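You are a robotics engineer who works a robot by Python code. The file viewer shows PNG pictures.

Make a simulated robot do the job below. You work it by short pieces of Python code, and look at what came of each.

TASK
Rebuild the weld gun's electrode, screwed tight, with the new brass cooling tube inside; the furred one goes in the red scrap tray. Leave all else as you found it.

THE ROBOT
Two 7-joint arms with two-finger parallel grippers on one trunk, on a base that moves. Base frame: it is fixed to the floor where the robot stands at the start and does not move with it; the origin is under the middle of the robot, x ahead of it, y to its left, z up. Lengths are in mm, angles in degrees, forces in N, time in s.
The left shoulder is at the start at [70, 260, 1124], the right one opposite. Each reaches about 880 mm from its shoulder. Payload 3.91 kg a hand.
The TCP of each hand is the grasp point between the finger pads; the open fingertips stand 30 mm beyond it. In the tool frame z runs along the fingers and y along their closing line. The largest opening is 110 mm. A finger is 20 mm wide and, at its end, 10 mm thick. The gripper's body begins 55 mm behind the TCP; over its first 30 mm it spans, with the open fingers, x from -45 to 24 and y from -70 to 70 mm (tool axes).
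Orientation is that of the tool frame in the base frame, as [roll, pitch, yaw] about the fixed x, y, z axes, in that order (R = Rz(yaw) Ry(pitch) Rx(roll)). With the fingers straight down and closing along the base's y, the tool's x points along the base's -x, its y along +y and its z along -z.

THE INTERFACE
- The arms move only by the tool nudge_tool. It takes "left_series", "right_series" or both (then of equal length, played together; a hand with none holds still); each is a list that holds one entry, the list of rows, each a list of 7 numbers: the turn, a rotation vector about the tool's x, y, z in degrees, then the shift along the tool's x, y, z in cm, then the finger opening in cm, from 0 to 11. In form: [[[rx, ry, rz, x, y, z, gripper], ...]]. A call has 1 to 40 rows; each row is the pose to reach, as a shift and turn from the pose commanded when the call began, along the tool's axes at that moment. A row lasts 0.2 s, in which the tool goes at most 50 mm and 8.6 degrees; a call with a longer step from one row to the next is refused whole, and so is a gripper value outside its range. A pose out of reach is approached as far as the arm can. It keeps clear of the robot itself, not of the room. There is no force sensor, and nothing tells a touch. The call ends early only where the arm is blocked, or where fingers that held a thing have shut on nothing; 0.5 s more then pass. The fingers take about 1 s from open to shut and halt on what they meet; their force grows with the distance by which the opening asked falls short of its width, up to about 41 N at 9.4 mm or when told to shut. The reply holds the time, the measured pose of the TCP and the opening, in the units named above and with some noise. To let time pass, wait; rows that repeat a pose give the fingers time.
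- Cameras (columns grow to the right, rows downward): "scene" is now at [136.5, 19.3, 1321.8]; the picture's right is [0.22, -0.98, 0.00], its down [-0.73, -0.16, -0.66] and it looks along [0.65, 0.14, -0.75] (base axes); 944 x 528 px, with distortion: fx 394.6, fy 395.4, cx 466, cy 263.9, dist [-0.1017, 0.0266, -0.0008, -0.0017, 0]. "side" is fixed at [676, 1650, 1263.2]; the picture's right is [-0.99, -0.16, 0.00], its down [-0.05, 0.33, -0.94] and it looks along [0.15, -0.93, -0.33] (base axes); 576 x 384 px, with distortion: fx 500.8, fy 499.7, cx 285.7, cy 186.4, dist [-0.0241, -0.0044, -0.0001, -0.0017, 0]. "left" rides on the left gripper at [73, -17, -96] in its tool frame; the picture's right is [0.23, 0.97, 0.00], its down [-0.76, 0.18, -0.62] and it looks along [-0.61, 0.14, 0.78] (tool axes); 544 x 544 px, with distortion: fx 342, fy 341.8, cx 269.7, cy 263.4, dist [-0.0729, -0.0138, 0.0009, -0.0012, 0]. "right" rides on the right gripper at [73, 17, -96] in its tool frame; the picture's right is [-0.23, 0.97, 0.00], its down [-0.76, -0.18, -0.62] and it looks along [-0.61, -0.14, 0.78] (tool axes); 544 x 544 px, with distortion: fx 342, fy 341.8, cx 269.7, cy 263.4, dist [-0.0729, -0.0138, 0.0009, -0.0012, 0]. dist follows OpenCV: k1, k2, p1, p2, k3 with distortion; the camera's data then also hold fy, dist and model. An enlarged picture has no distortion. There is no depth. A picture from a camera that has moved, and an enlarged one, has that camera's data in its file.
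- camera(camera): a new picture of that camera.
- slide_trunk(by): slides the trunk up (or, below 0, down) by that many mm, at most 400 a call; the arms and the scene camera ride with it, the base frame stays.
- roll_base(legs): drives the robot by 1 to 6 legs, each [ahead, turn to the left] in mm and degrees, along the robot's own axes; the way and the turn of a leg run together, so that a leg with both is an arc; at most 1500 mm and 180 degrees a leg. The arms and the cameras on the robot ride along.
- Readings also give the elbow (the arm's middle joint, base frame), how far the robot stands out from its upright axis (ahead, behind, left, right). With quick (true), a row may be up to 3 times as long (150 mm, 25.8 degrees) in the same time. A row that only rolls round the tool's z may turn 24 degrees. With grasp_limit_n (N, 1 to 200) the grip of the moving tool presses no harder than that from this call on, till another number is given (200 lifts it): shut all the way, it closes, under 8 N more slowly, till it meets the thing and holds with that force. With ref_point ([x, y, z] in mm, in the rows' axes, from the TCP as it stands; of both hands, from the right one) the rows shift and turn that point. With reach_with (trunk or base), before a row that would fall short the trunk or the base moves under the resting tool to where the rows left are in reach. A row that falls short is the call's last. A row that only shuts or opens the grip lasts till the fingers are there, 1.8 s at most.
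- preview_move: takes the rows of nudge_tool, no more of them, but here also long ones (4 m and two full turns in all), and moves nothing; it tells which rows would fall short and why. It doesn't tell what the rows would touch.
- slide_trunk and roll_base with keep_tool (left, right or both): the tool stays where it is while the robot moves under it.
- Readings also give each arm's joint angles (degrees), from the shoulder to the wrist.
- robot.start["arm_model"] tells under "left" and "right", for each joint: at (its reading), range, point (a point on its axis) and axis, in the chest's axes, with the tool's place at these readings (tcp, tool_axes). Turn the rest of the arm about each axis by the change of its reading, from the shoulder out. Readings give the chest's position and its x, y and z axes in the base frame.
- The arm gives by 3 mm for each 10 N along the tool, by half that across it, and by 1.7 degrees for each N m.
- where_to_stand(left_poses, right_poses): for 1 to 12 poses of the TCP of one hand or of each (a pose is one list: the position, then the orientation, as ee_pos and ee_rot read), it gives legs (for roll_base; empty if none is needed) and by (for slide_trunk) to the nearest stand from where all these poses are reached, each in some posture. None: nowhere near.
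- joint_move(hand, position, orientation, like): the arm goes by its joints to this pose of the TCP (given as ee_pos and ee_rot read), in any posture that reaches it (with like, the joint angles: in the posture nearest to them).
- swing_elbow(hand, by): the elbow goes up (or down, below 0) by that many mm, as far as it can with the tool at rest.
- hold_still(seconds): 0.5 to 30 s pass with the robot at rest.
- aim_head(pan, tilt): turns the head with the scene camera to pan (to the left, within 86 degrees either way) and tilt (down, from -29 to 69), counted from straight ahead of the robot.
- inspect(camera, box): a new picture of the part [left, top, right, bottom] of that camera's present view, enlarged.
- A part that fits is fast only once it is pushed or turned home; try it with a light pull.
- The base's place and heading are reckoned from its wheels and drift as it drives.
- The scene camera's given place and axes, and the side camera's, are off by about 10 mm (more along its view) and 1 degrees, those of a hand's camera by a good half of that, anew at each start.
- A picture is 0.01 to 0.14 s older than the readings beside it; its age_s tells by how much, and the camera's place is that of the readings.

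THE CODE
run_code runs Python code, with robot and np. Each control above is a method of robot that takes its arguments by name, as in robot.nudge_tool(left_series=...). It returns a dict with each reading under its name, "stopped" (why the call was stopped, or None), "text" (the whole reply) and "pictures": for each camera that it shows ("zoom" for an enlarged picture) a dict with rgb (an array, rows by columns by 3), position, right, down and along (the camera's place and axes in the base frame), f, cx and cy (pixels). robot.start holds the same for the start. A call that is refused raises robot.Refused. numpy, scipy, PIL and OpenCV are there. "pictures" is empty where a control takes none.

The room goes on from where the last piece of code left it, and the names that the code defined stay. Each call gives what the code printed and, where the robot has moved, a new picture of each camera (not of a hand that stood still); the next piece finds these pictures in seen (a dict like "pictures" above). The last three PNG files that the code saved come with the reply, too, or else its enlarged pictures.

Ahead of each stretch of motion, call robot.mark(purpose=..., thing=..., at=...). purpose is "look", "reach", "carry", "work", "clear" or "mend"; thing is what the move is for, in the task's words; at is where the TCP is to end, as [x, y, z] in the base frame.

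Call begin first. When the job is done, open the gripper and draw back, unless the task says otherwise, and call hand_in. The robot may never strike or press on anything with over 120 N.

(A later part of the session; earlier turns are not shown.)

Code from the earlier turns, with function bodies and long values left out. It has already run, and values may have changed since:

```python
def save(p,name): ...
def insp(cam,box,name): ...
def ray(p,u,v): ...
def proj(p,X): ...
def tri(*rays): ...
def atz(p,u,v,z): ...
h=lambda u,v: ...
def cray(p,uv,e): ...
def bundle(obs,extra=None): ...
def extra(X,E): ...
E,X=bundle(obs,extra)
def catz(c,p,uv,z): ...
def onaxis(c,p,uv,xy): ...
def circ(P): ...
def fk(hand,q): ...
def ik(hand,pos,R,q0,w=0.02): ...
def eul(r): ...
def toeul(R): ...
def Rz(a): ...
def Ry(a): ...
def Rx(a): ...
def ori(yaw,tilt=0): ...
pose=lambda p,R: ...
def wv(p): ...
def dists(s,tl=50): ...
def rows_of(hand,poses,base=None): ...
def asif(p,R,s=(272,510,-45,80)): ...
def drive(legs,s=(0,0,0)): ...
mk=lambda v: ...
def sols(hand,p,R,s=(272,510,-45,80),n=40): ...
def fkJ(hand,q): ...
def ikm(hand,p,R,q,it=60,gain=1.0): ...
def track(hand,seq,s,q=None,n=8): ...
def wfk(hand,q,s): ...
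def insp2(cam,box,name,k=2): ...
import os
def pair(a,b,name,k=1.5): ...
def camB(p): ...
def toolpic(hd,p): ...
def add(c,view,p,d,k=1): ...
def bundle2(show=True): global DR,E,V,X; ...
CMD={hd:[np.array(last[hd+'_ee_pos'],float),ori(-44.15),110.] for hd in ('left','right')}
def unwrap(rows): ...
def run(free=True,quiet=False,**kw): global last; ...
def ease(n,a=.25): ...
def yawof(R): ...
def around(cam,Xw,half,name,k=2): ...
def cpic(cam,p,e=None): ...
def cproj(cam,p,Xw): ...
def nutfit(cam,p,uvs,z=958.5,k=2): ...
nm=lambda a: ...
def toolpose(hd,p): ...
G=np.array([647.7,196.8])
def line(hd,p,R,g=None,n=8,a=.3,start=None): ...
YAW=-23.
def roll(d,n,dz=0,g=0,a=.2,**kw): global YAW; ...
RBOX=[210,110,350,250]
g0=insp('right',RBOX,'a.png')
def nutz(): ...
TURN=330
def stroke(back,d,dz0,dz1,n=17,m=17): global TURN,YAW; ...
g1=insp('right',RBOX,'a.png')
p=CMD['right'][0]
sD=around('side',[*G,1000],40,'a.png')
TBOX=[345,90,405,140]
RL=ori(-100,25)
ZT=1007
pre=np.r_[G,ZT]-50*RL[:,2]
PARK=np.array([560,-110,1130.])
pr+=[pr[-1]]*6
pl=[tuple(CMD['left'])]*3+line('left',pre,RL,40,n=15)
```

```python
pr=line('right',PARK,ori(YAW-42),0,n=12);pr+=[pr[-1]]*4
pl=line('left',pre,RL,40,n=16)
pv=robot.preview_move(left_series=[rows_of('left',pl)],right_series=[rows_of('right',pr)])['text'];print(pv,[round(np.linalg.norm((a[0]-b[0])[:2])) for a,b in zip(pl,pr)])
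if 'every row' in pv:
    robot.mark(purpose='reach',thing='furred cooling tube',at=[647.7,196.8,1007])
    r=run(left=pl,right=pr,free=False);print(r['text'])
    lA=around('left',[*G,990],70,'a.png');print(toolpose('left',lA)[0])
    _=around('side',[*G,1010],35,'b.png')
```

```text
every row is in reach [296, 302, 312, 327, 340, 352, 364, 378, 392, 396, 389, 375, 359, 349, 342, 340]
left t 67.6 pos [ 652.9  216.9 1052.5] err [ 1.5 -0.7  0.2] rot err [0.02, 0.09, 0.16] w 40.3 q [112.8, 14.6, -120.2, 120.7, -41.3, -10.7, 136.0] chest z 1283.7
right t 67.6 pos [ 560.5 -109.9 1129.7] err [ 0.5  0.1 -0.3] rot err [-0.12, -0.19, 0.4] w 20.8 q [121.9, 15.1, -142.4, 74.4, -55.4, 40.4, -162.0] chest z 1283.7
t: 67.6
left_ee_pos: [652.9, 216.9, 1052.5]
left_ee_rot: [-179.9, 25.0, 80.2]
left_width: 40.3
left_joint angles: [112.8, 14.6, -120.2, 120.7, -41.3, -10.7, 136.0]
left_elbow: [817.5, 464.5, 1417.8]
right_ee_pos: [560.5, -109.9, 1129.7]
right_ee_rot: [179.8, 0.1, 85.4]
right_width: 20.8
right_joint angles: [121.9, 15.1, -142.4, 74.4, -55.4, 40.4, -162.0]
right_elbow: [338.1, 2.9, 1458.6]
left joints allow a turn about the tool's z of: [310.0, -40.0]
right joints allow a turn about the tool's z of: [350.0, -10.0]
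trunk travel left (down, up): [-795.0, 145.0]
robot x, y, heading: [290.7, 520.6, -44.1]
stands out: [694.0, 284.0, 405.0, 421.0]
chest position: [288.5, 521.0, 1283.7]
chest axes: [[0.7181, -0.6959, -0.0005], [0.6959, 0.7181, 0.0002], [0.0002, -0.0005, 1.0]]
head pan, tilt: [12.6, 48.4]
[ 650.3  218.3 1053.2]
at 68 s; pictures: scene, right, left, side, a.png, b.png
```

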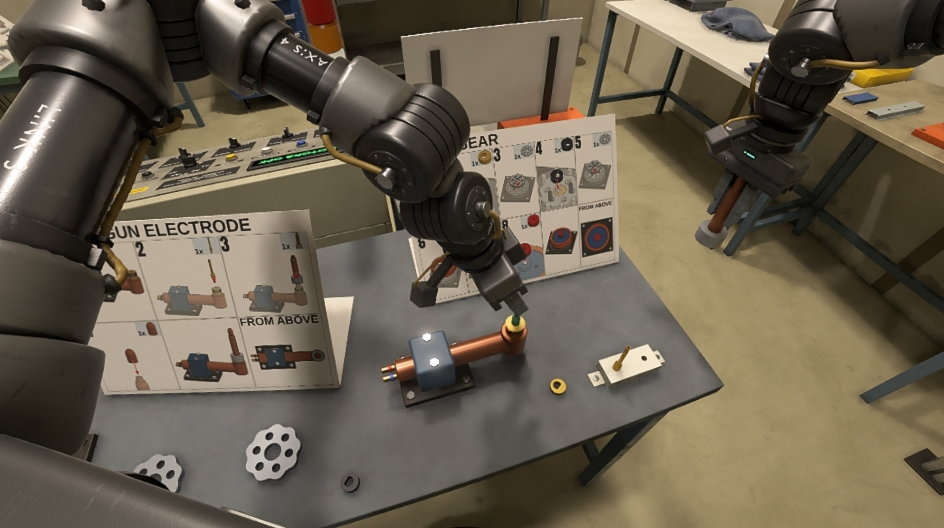

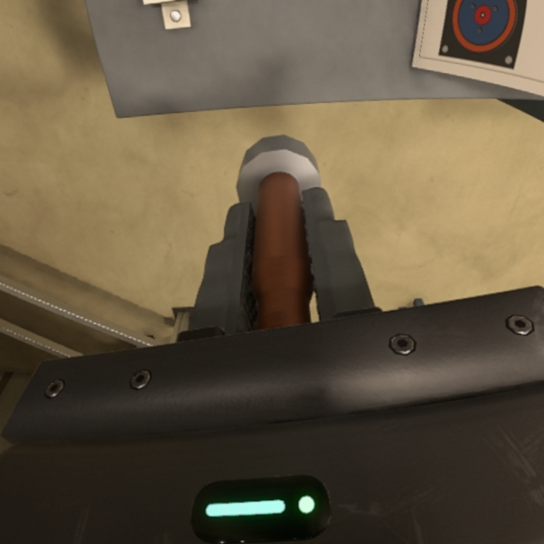

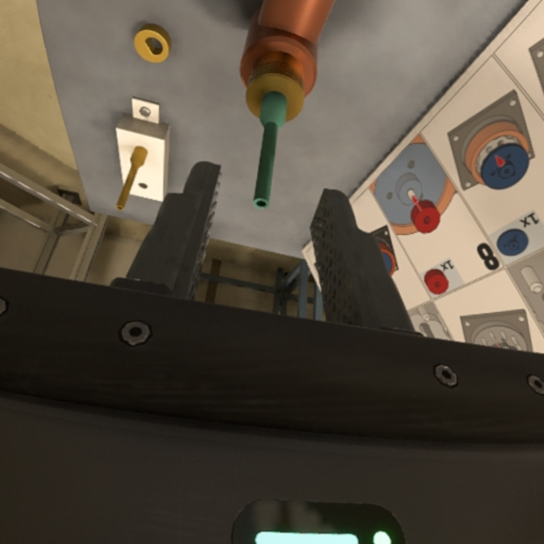

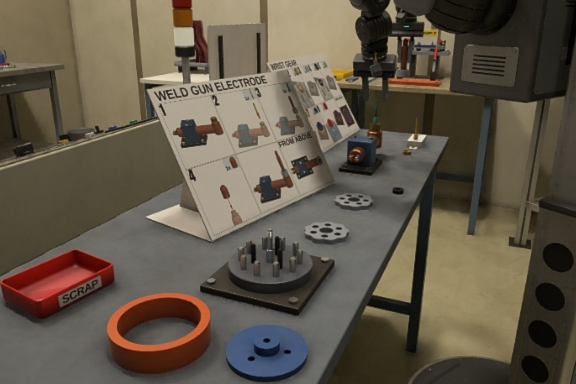

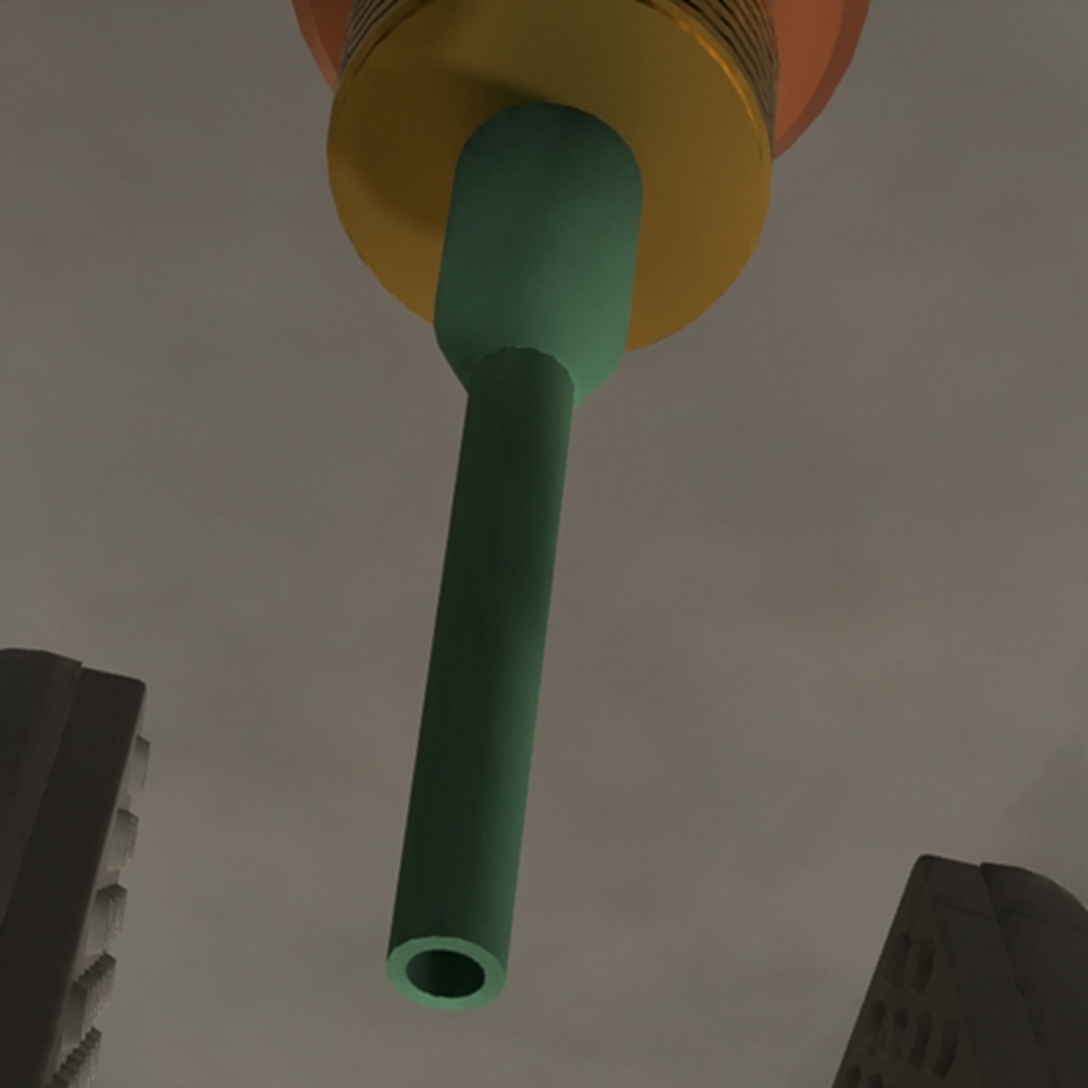

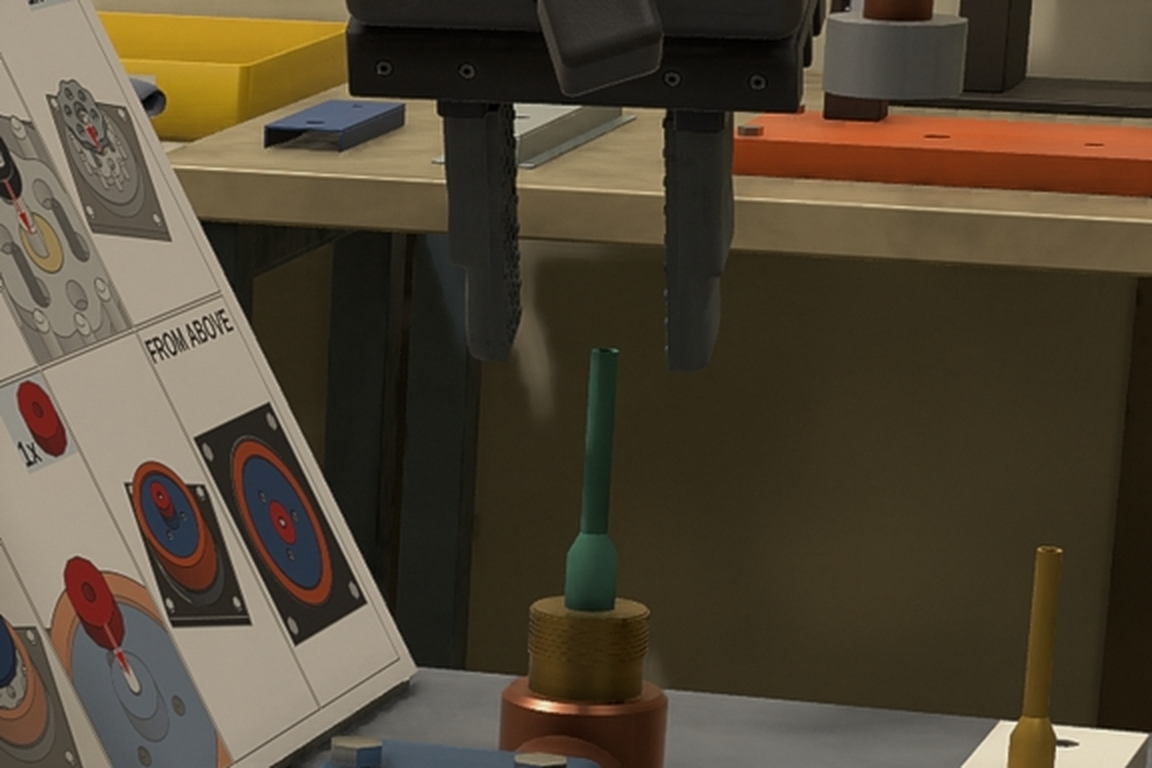

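```python
tp=toolpose('left',lA);print(tp[0],toeul(tp[1]),CMD['left'][0])
print('top',catz('left',lA,h(446.5,973),1021.5),'boss',catz('left',lA,h(549,178),953.3))
lB=insp2('left',[60,10,230,220],'a.png')
for k in ('ring','rivL','bnl','bfl','bnr','bfr','hole','tube'): print(k,cproj('left',lB,X[k])*2+.5)
```

```text
[ 650.3  218.3 1053.2] [-179.8   25.    80.4] [ 651.4  217.6 1052.3]
top [ 644.9  195.6 1021.5] boss [644.6 196.2 953.3]
ring [621.2 238. ]
rivL [597.4 567.9]
bnl [462.8 637.5]
bfl [693.9 702.9]
bnr [507.2 945.2]
bfr [685.6 989.2]
hole [594.3 914.7]
tube [ 488.1 1017.5]
at 68 s; pictures: a.png
```

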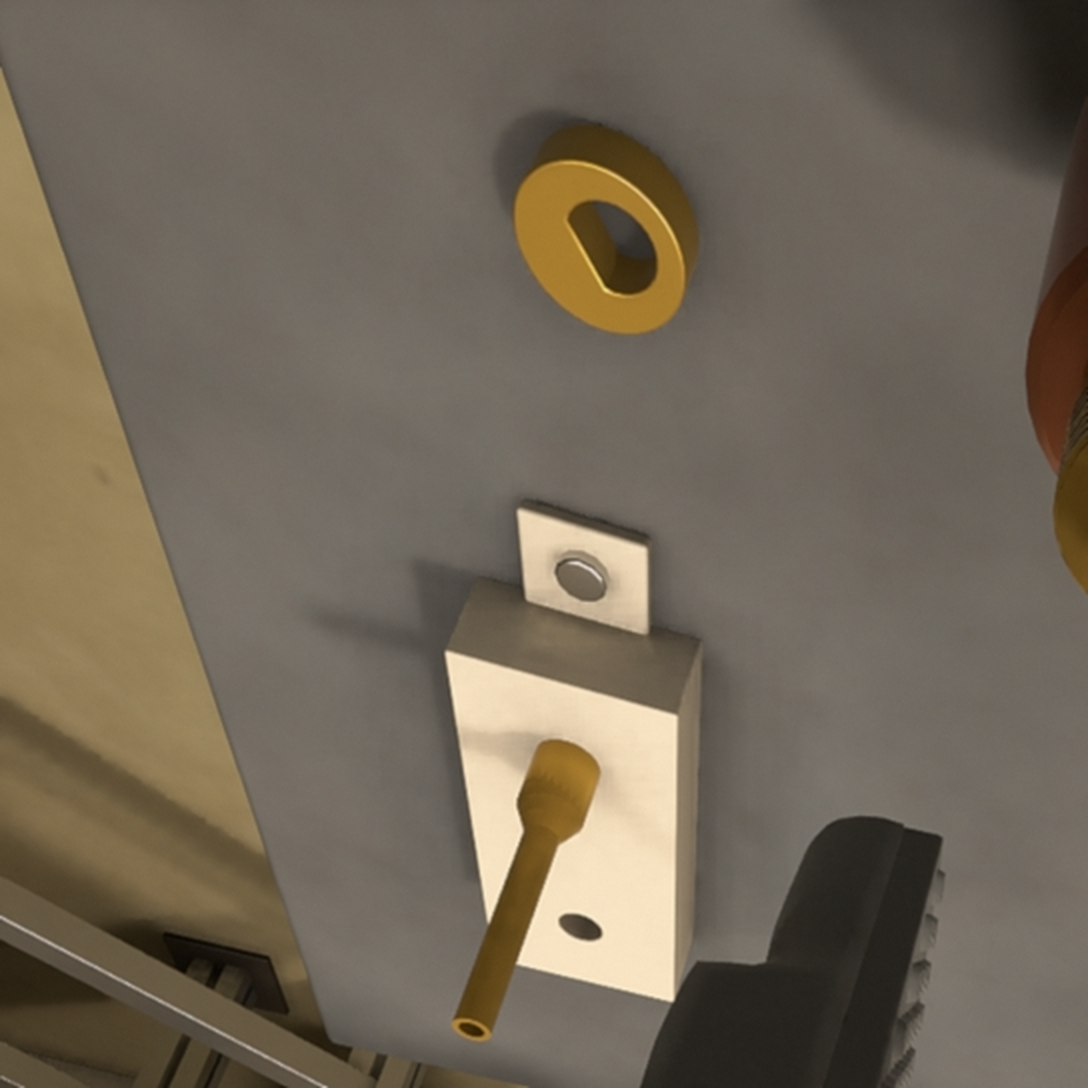

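```python
add('left','left3',lB,dict(ring=(602,248),rivL=(581,579),bnl=(445,651),bfl=(678,715),bfr=(674,1001),hole=(580,927),tube=(473,1029)),2)
add('left','left3',lA,dict(old=(446.5,973)),2);add('side','side0',sD,dict(old=(601,316)),2)
_ex=extra
def extra(X,E): return _ex(X,E)+[(X['old'][0]-X['dome'][0])/.2,(X['old'][1]-X['dome'][1])/.2]
X['old']=np.r_[G,1021.5]
bundle2(False);print(X['old'],X['tube'],X['dome'])
def intool(hd,p,uv,dz,R):
    # offset (base axes) from the TCP of a point seen at uv that lies dz above the TCP
    o,d=cray(toolpic(hd,p),uv,E[hd]);o=R@o;d=R@d;return o+d*(dz-o[2])/d[2]
a=intool('left',lA,h(446.5,973),1021.5-1052.6,RL);b=intool('left',lA,h(549,178),953.3-1052.6,RL);print(a,b)
CMD['left'][0]=np.r_[G-(a+b)[:2]/2,1052.6];print(CMD['left'][0])
if np.linalg.norm(CMD['left'][0]-pre)<3.5:
    r=run(left=line('left',[*G,ZT],RL,22,n=6),free=False)
    LBOX=[210,80,330,200]
    lo0=insp2('left',LBOX,'a.png');print(toolpose('left',lo0)[0])
    _=insp2('side',TBOX,'b.png')
```

```text
{'scene': array([ 7.52,  2.05, -7.62, -0.18, -0.74,  0.28]), 'side': array([ 4.91,  2.46, 12.24,  0.17,  0.24, -0.05]), 'left': array([-0.48,  6.42,  4.52, -0.28,  0.19,  0.03]), 'right': array([-5.38,  3.08, -5.06,  0.63, -0.26, -0.21])} drift [3.61 1.9  0.42] fing [-0.28  0.93  0.49] [0.12 0.04 0.13 0.14 0.04 0.14 0.08 0.17]
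views {'left0': array([-0.14,  0.24, -0.09, -0.04, -0.02, -0.01]), 'left3': array([ 0.58, -0.03,  0.28,  0.01,  0.06,  0.04]), 'right0': array([ 0.23, -0.09, -0.11,  0.01,  0.05, -0.01]), 'right1': array([-0.13,  0.  , -0.01,  0.03, -0.05,  0.02]), 'right2': array([ 0.08, -0.5 , -0.29,  0.02,  0.02, -0.05]), 'scene0': array([ 0.11,  0.07, -0.03, -0.03, -0.01,  0.01]), 'scene1': array([-0.03, -0.02,  0.05,  0.01,  0.01, -0.  ]), 'scene2': array([-0.05, -0.05, -0.03,  0.01, -0.01, -0.  ]), 'side0': array([ 0.02,  0.01,  0.02,  0.  ,  0.  , -0.  ])}
[ 645.8  197.6 1022.6] [517.1  73.7 950. ] [ 645.8  197.6 1055.1]
[ -5.4 -21.6 -31.1] [ -5.5 -20.6 -99.3]
[ 653.1  217.9 1052.6]
left t 69.3 pos [ 645.9  196.1 1005.2] err [-1.8 -0.7 -1.8] rot err [0.13, 0.16, 0.12] w 22.8 q [106.0, 11.1, -121.3, 114.7, -40.1, -13.9, 132.7] chest z 1283.7
[ 644.1  197.3 1005.9]
at 69 s; pictures: scene, left, side, a.png, b.png
```

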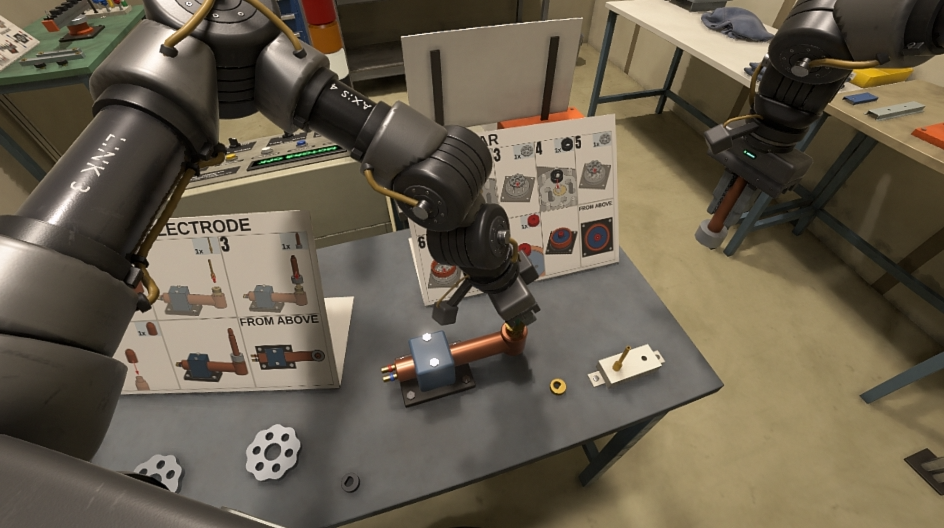

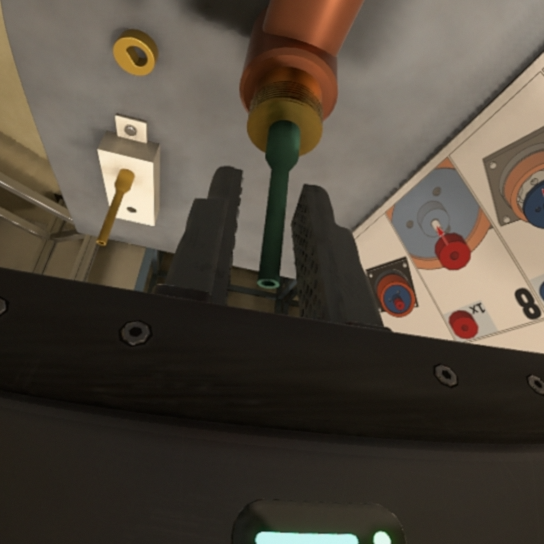

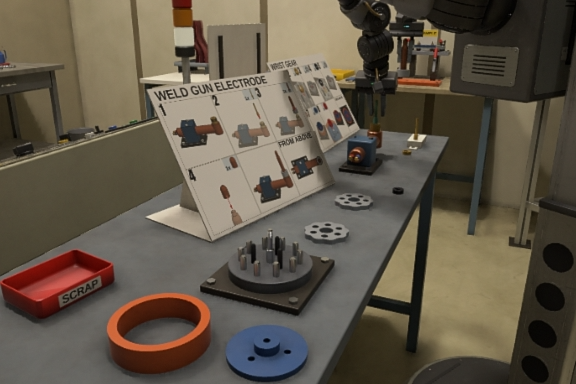

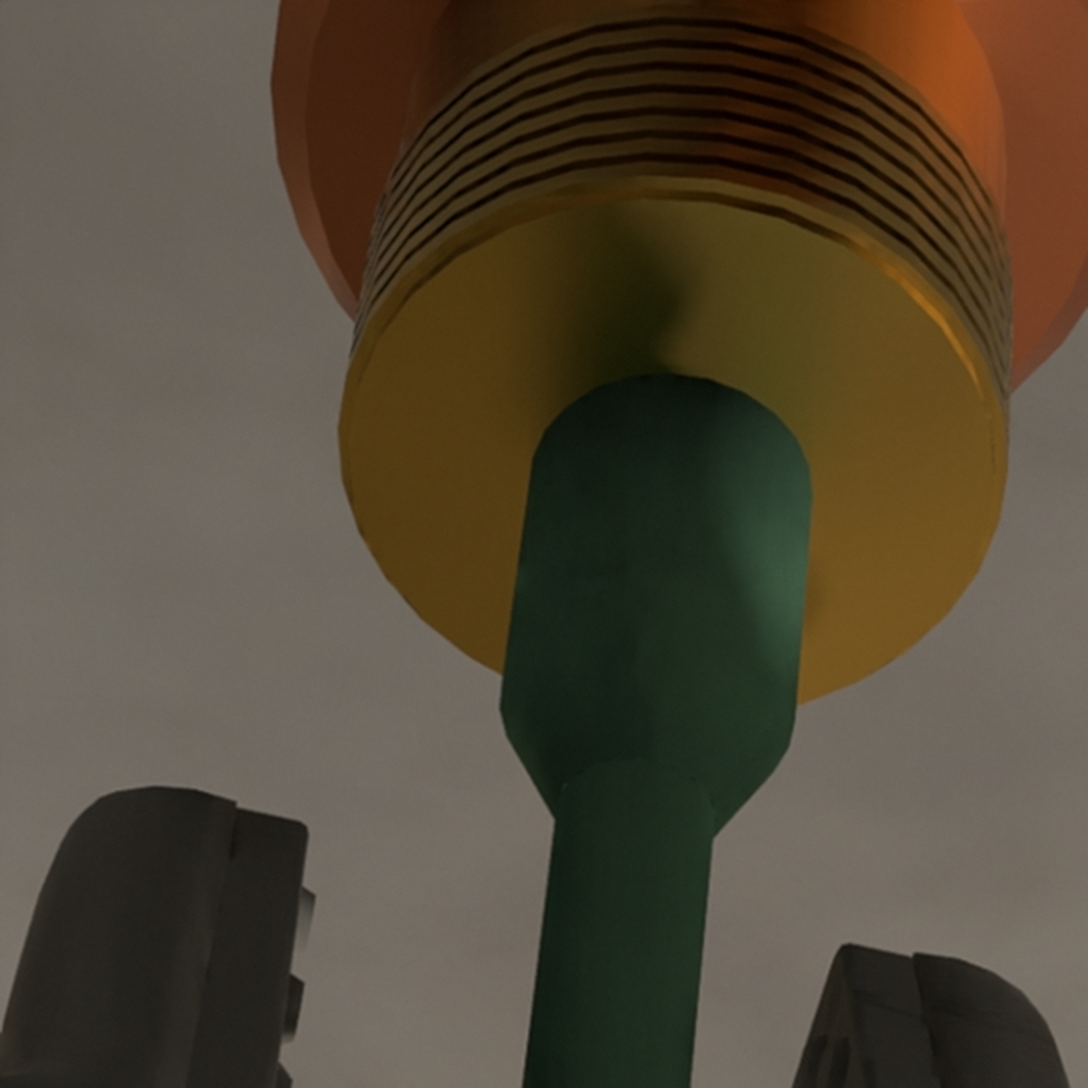

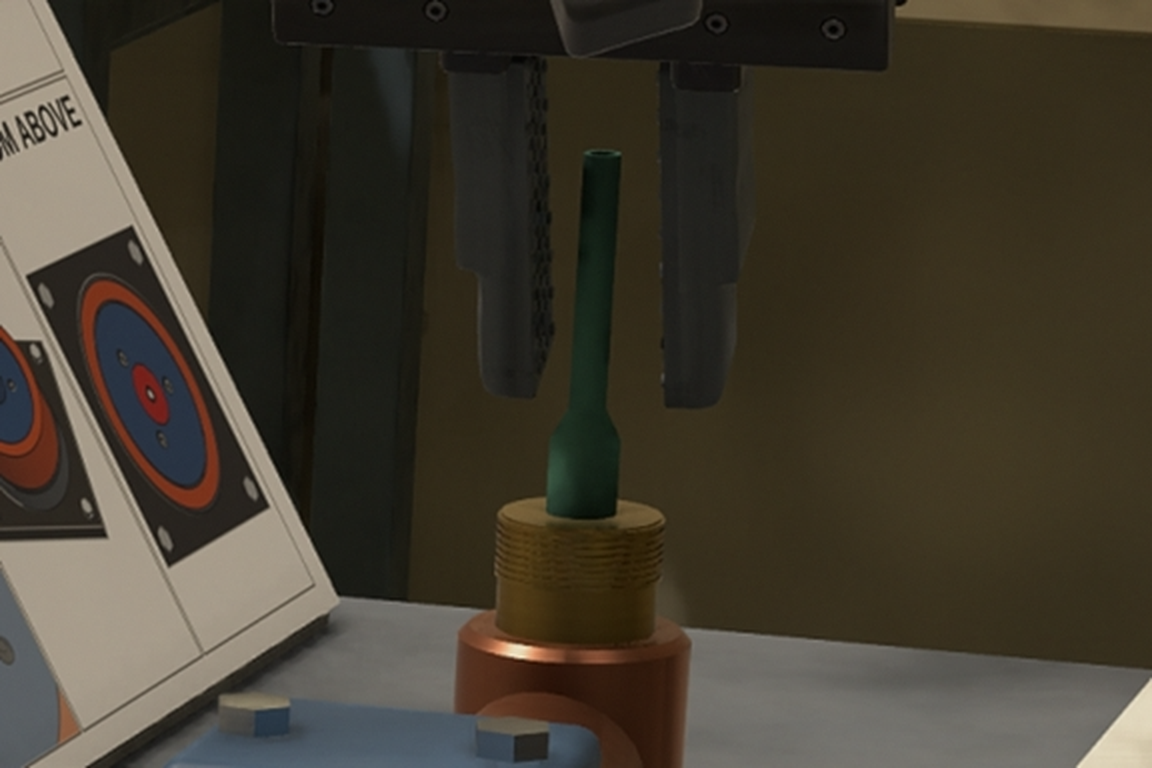

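```python
import time
time.sleep(0.8)
lo1=insp2('left',LBOX,'a.png');print(toolpose('left',lo1)[0])
_=insp2('side',TBOX,'b.png')
print(intool('left',lo0,h(671,478),953.3-1006,RL))
```

```text
[ 644.1  197.3 1005.9]
[  1.6   0.5 -52.7]
at 69 s; pictures: a.png, b.png
```

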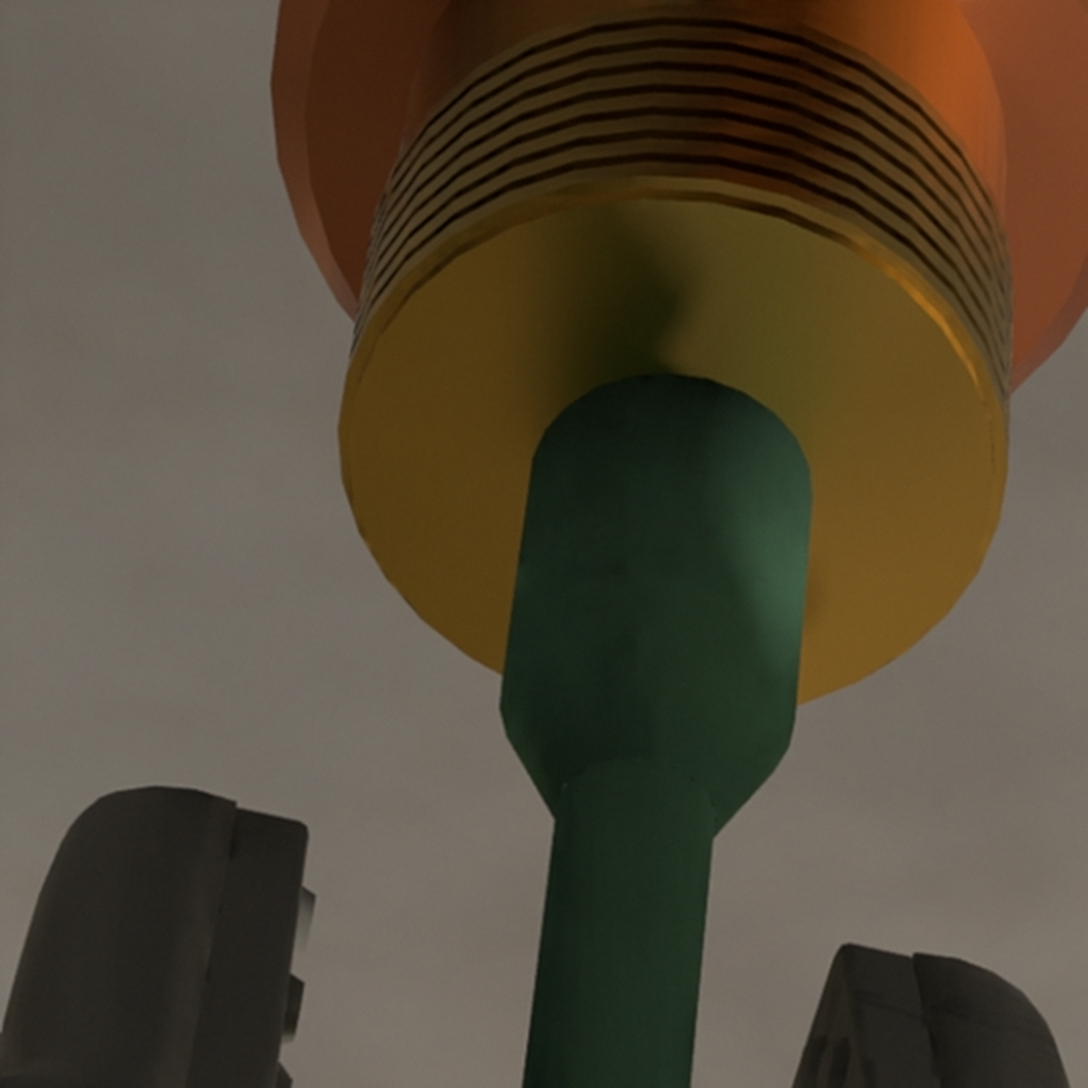

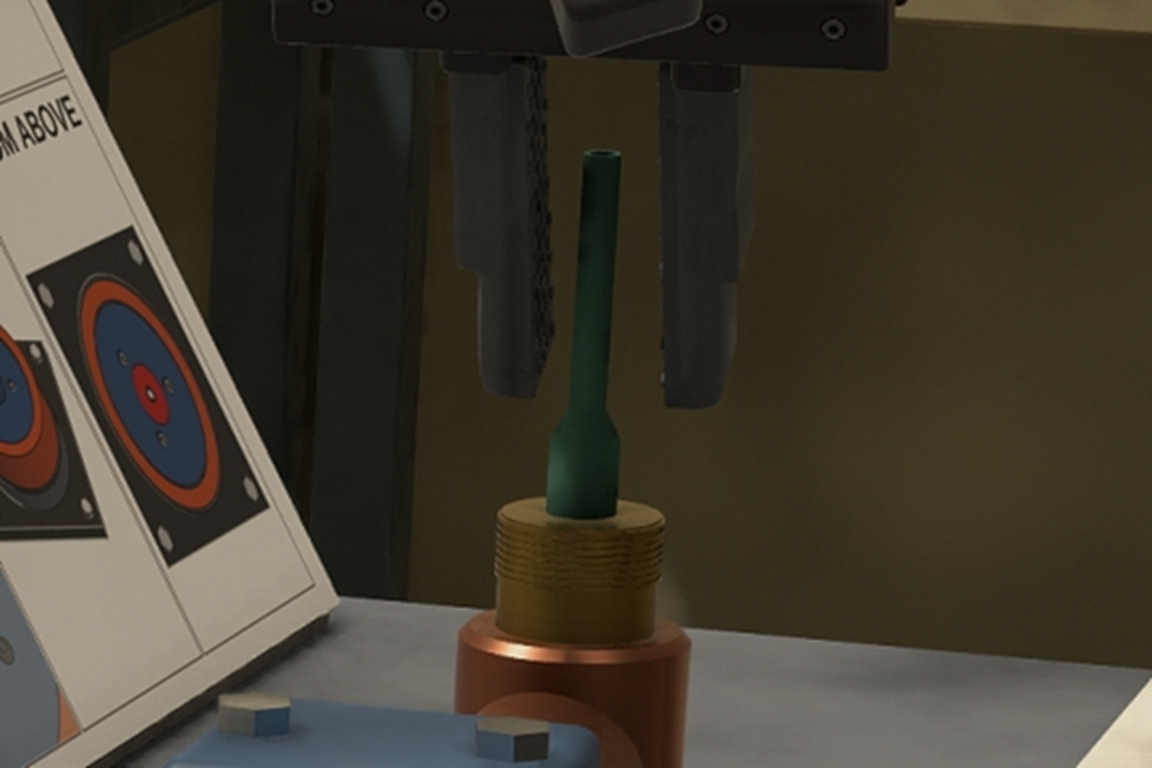

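```python
CMD['left'][0]=CMD['left'][0]+[-1.4,-0.3,-0.8]
r=run(left=[(np.r_[G,ZT],RL,14),(np.r_[G,ZT],RL,0)],free=False)
lo1=insp2('left',LBOX,'a.png');print(toolpose('left',lo1)[0])
LBOX2=[170,70,400,300]
lo2=insp2('left',LBOX2,'c.png')
so1=insp2('side',TBOX,'b.png')
```

```text
left t 69.9 pos [ 646.8  195.8 1006.8] err [-0.9 -1.  -0.2] rot err [0.13, 0.16, 0.12] w 5.5 q [106.1, 11.3, -121.2, 114.6, -40.2, -13.7, 132.5] chest z 1283.7
[ 646.3  197.4 1007.1]
at 70 s; pictures: scene, left, side, a.png, c.png, b.png
```

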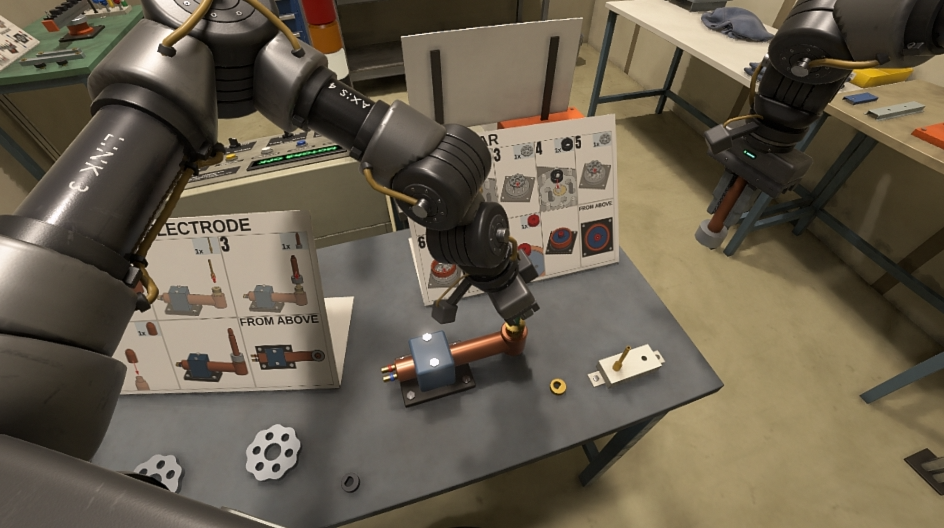

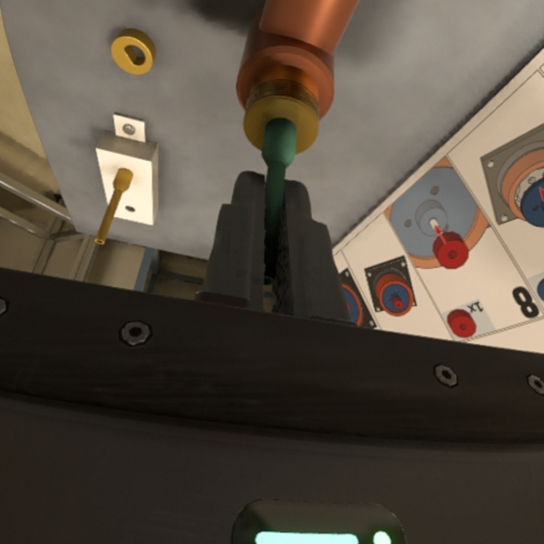

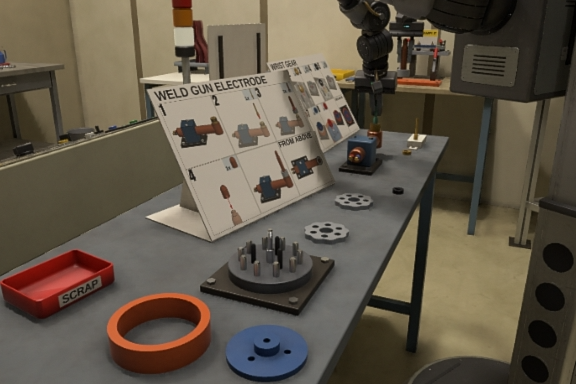

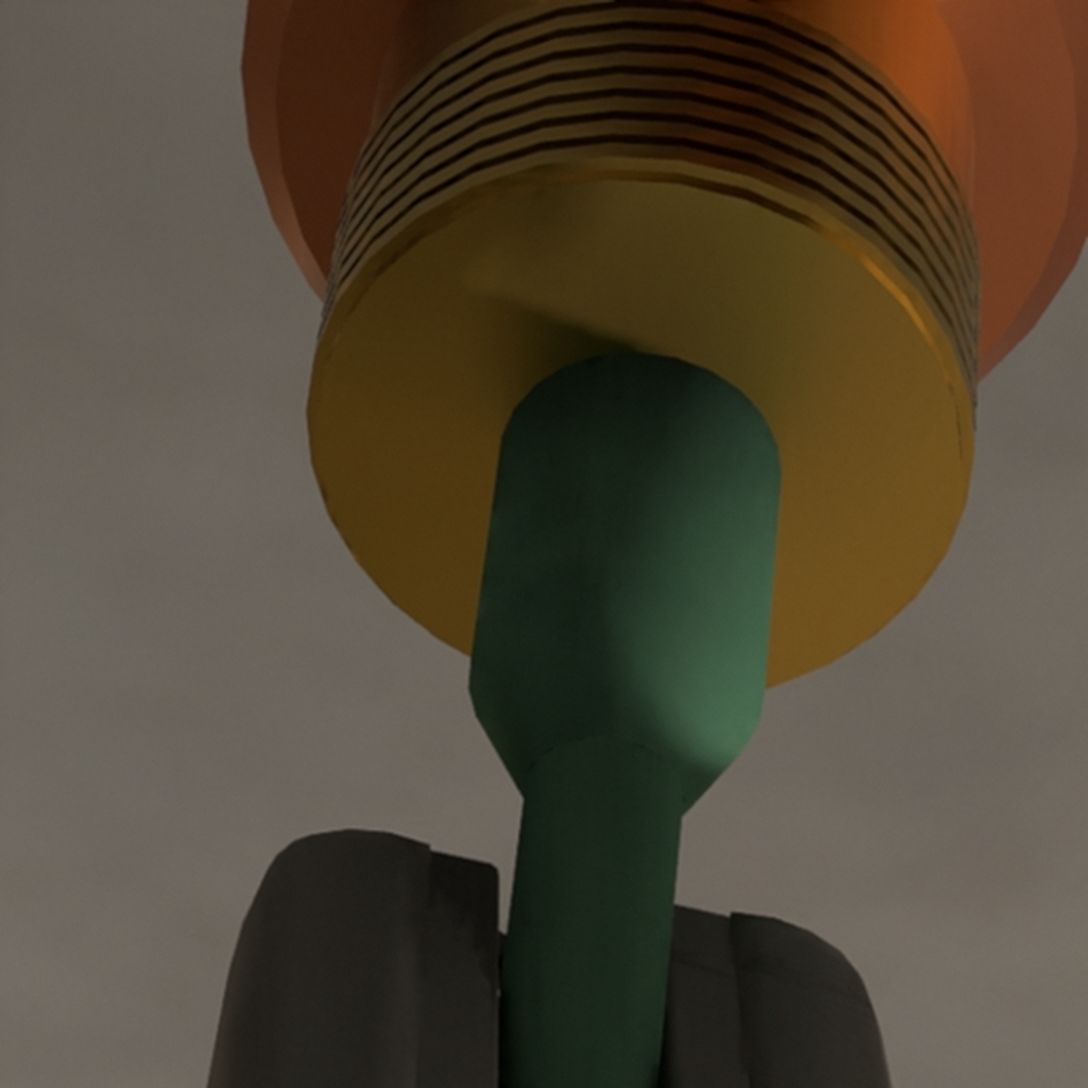

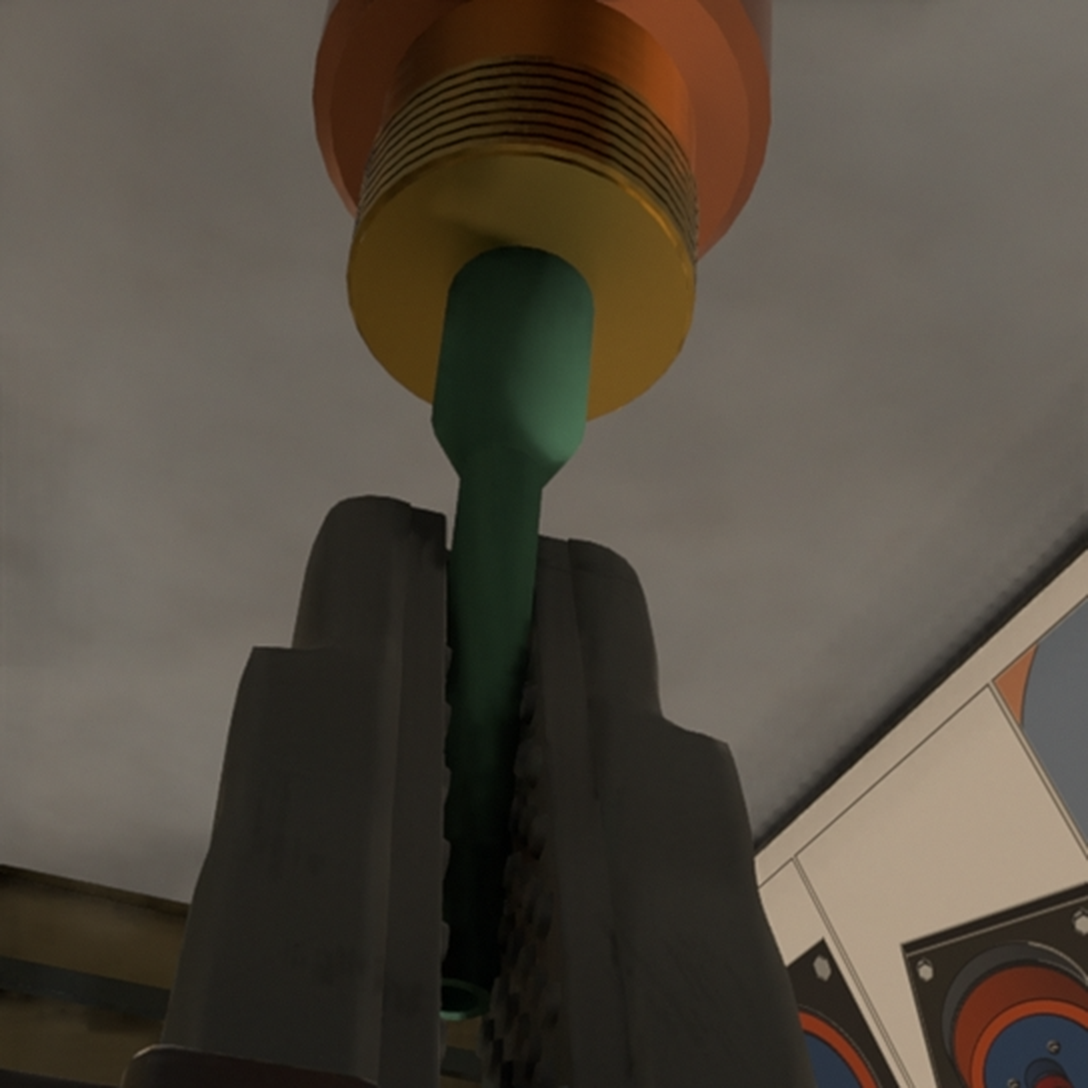

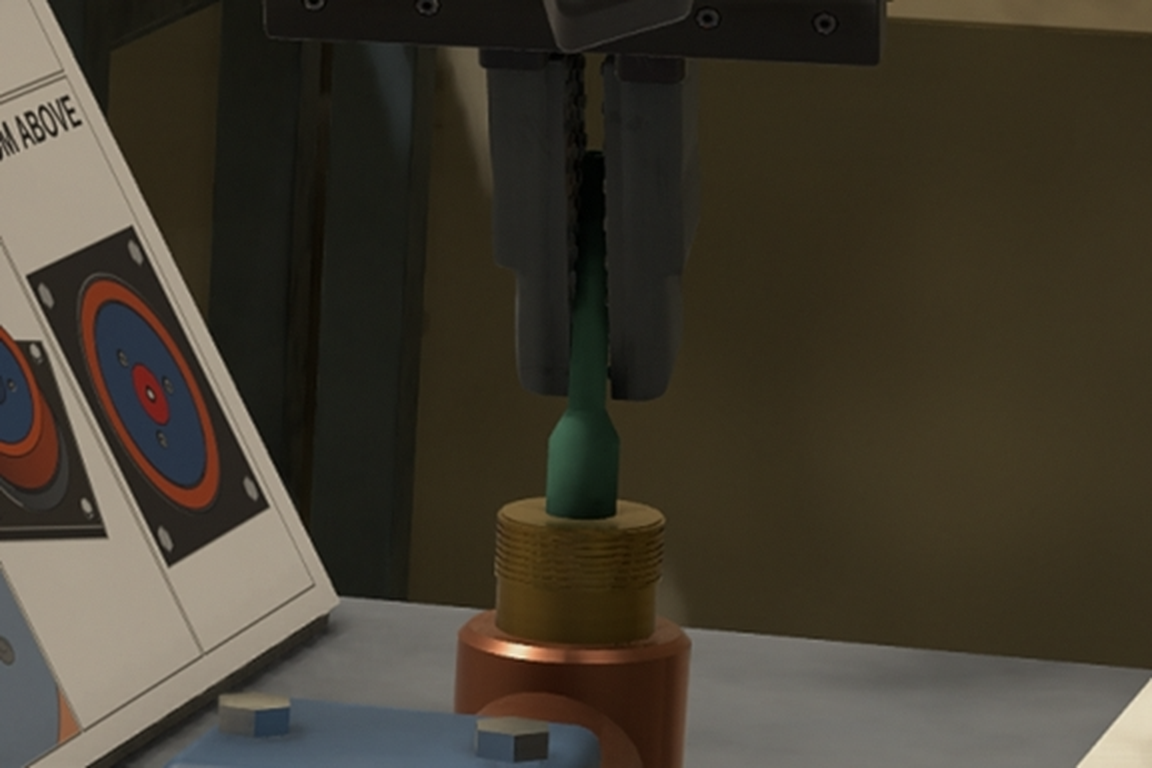

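```python
robot.mark(purpose='work',thing='furred cooling tube',at=[647.7,196.8,1032])
r=run(left=line('left',[*G,ZT+25],RL,0,n=8),free=False)
LBOX3=[220,55,350,185]
lo3=insp2('left',LBOX3,'a.png');print(toolpose('left',lo3)[0])
so2=insp2('side',TBOX,'b.png')
SBOX=[490,295,545,350];sc2=insp('scene',SBOX,'c.png')
```

```text
left t 72.1 pos [ 647.5  196.7 1034. ] err [-0.2 -0.1  2. ] rot err [0.1, -0.02, -0.0] w 5.5 q [109.6, 11.8, -120.3, 116.2, -40.9, -11.4, 134.4] chest z 1283.6
[ 647.4  198.2 1033.3]
at 72 s; pictures: scene, left, side, a.png, b.png, c.png
```

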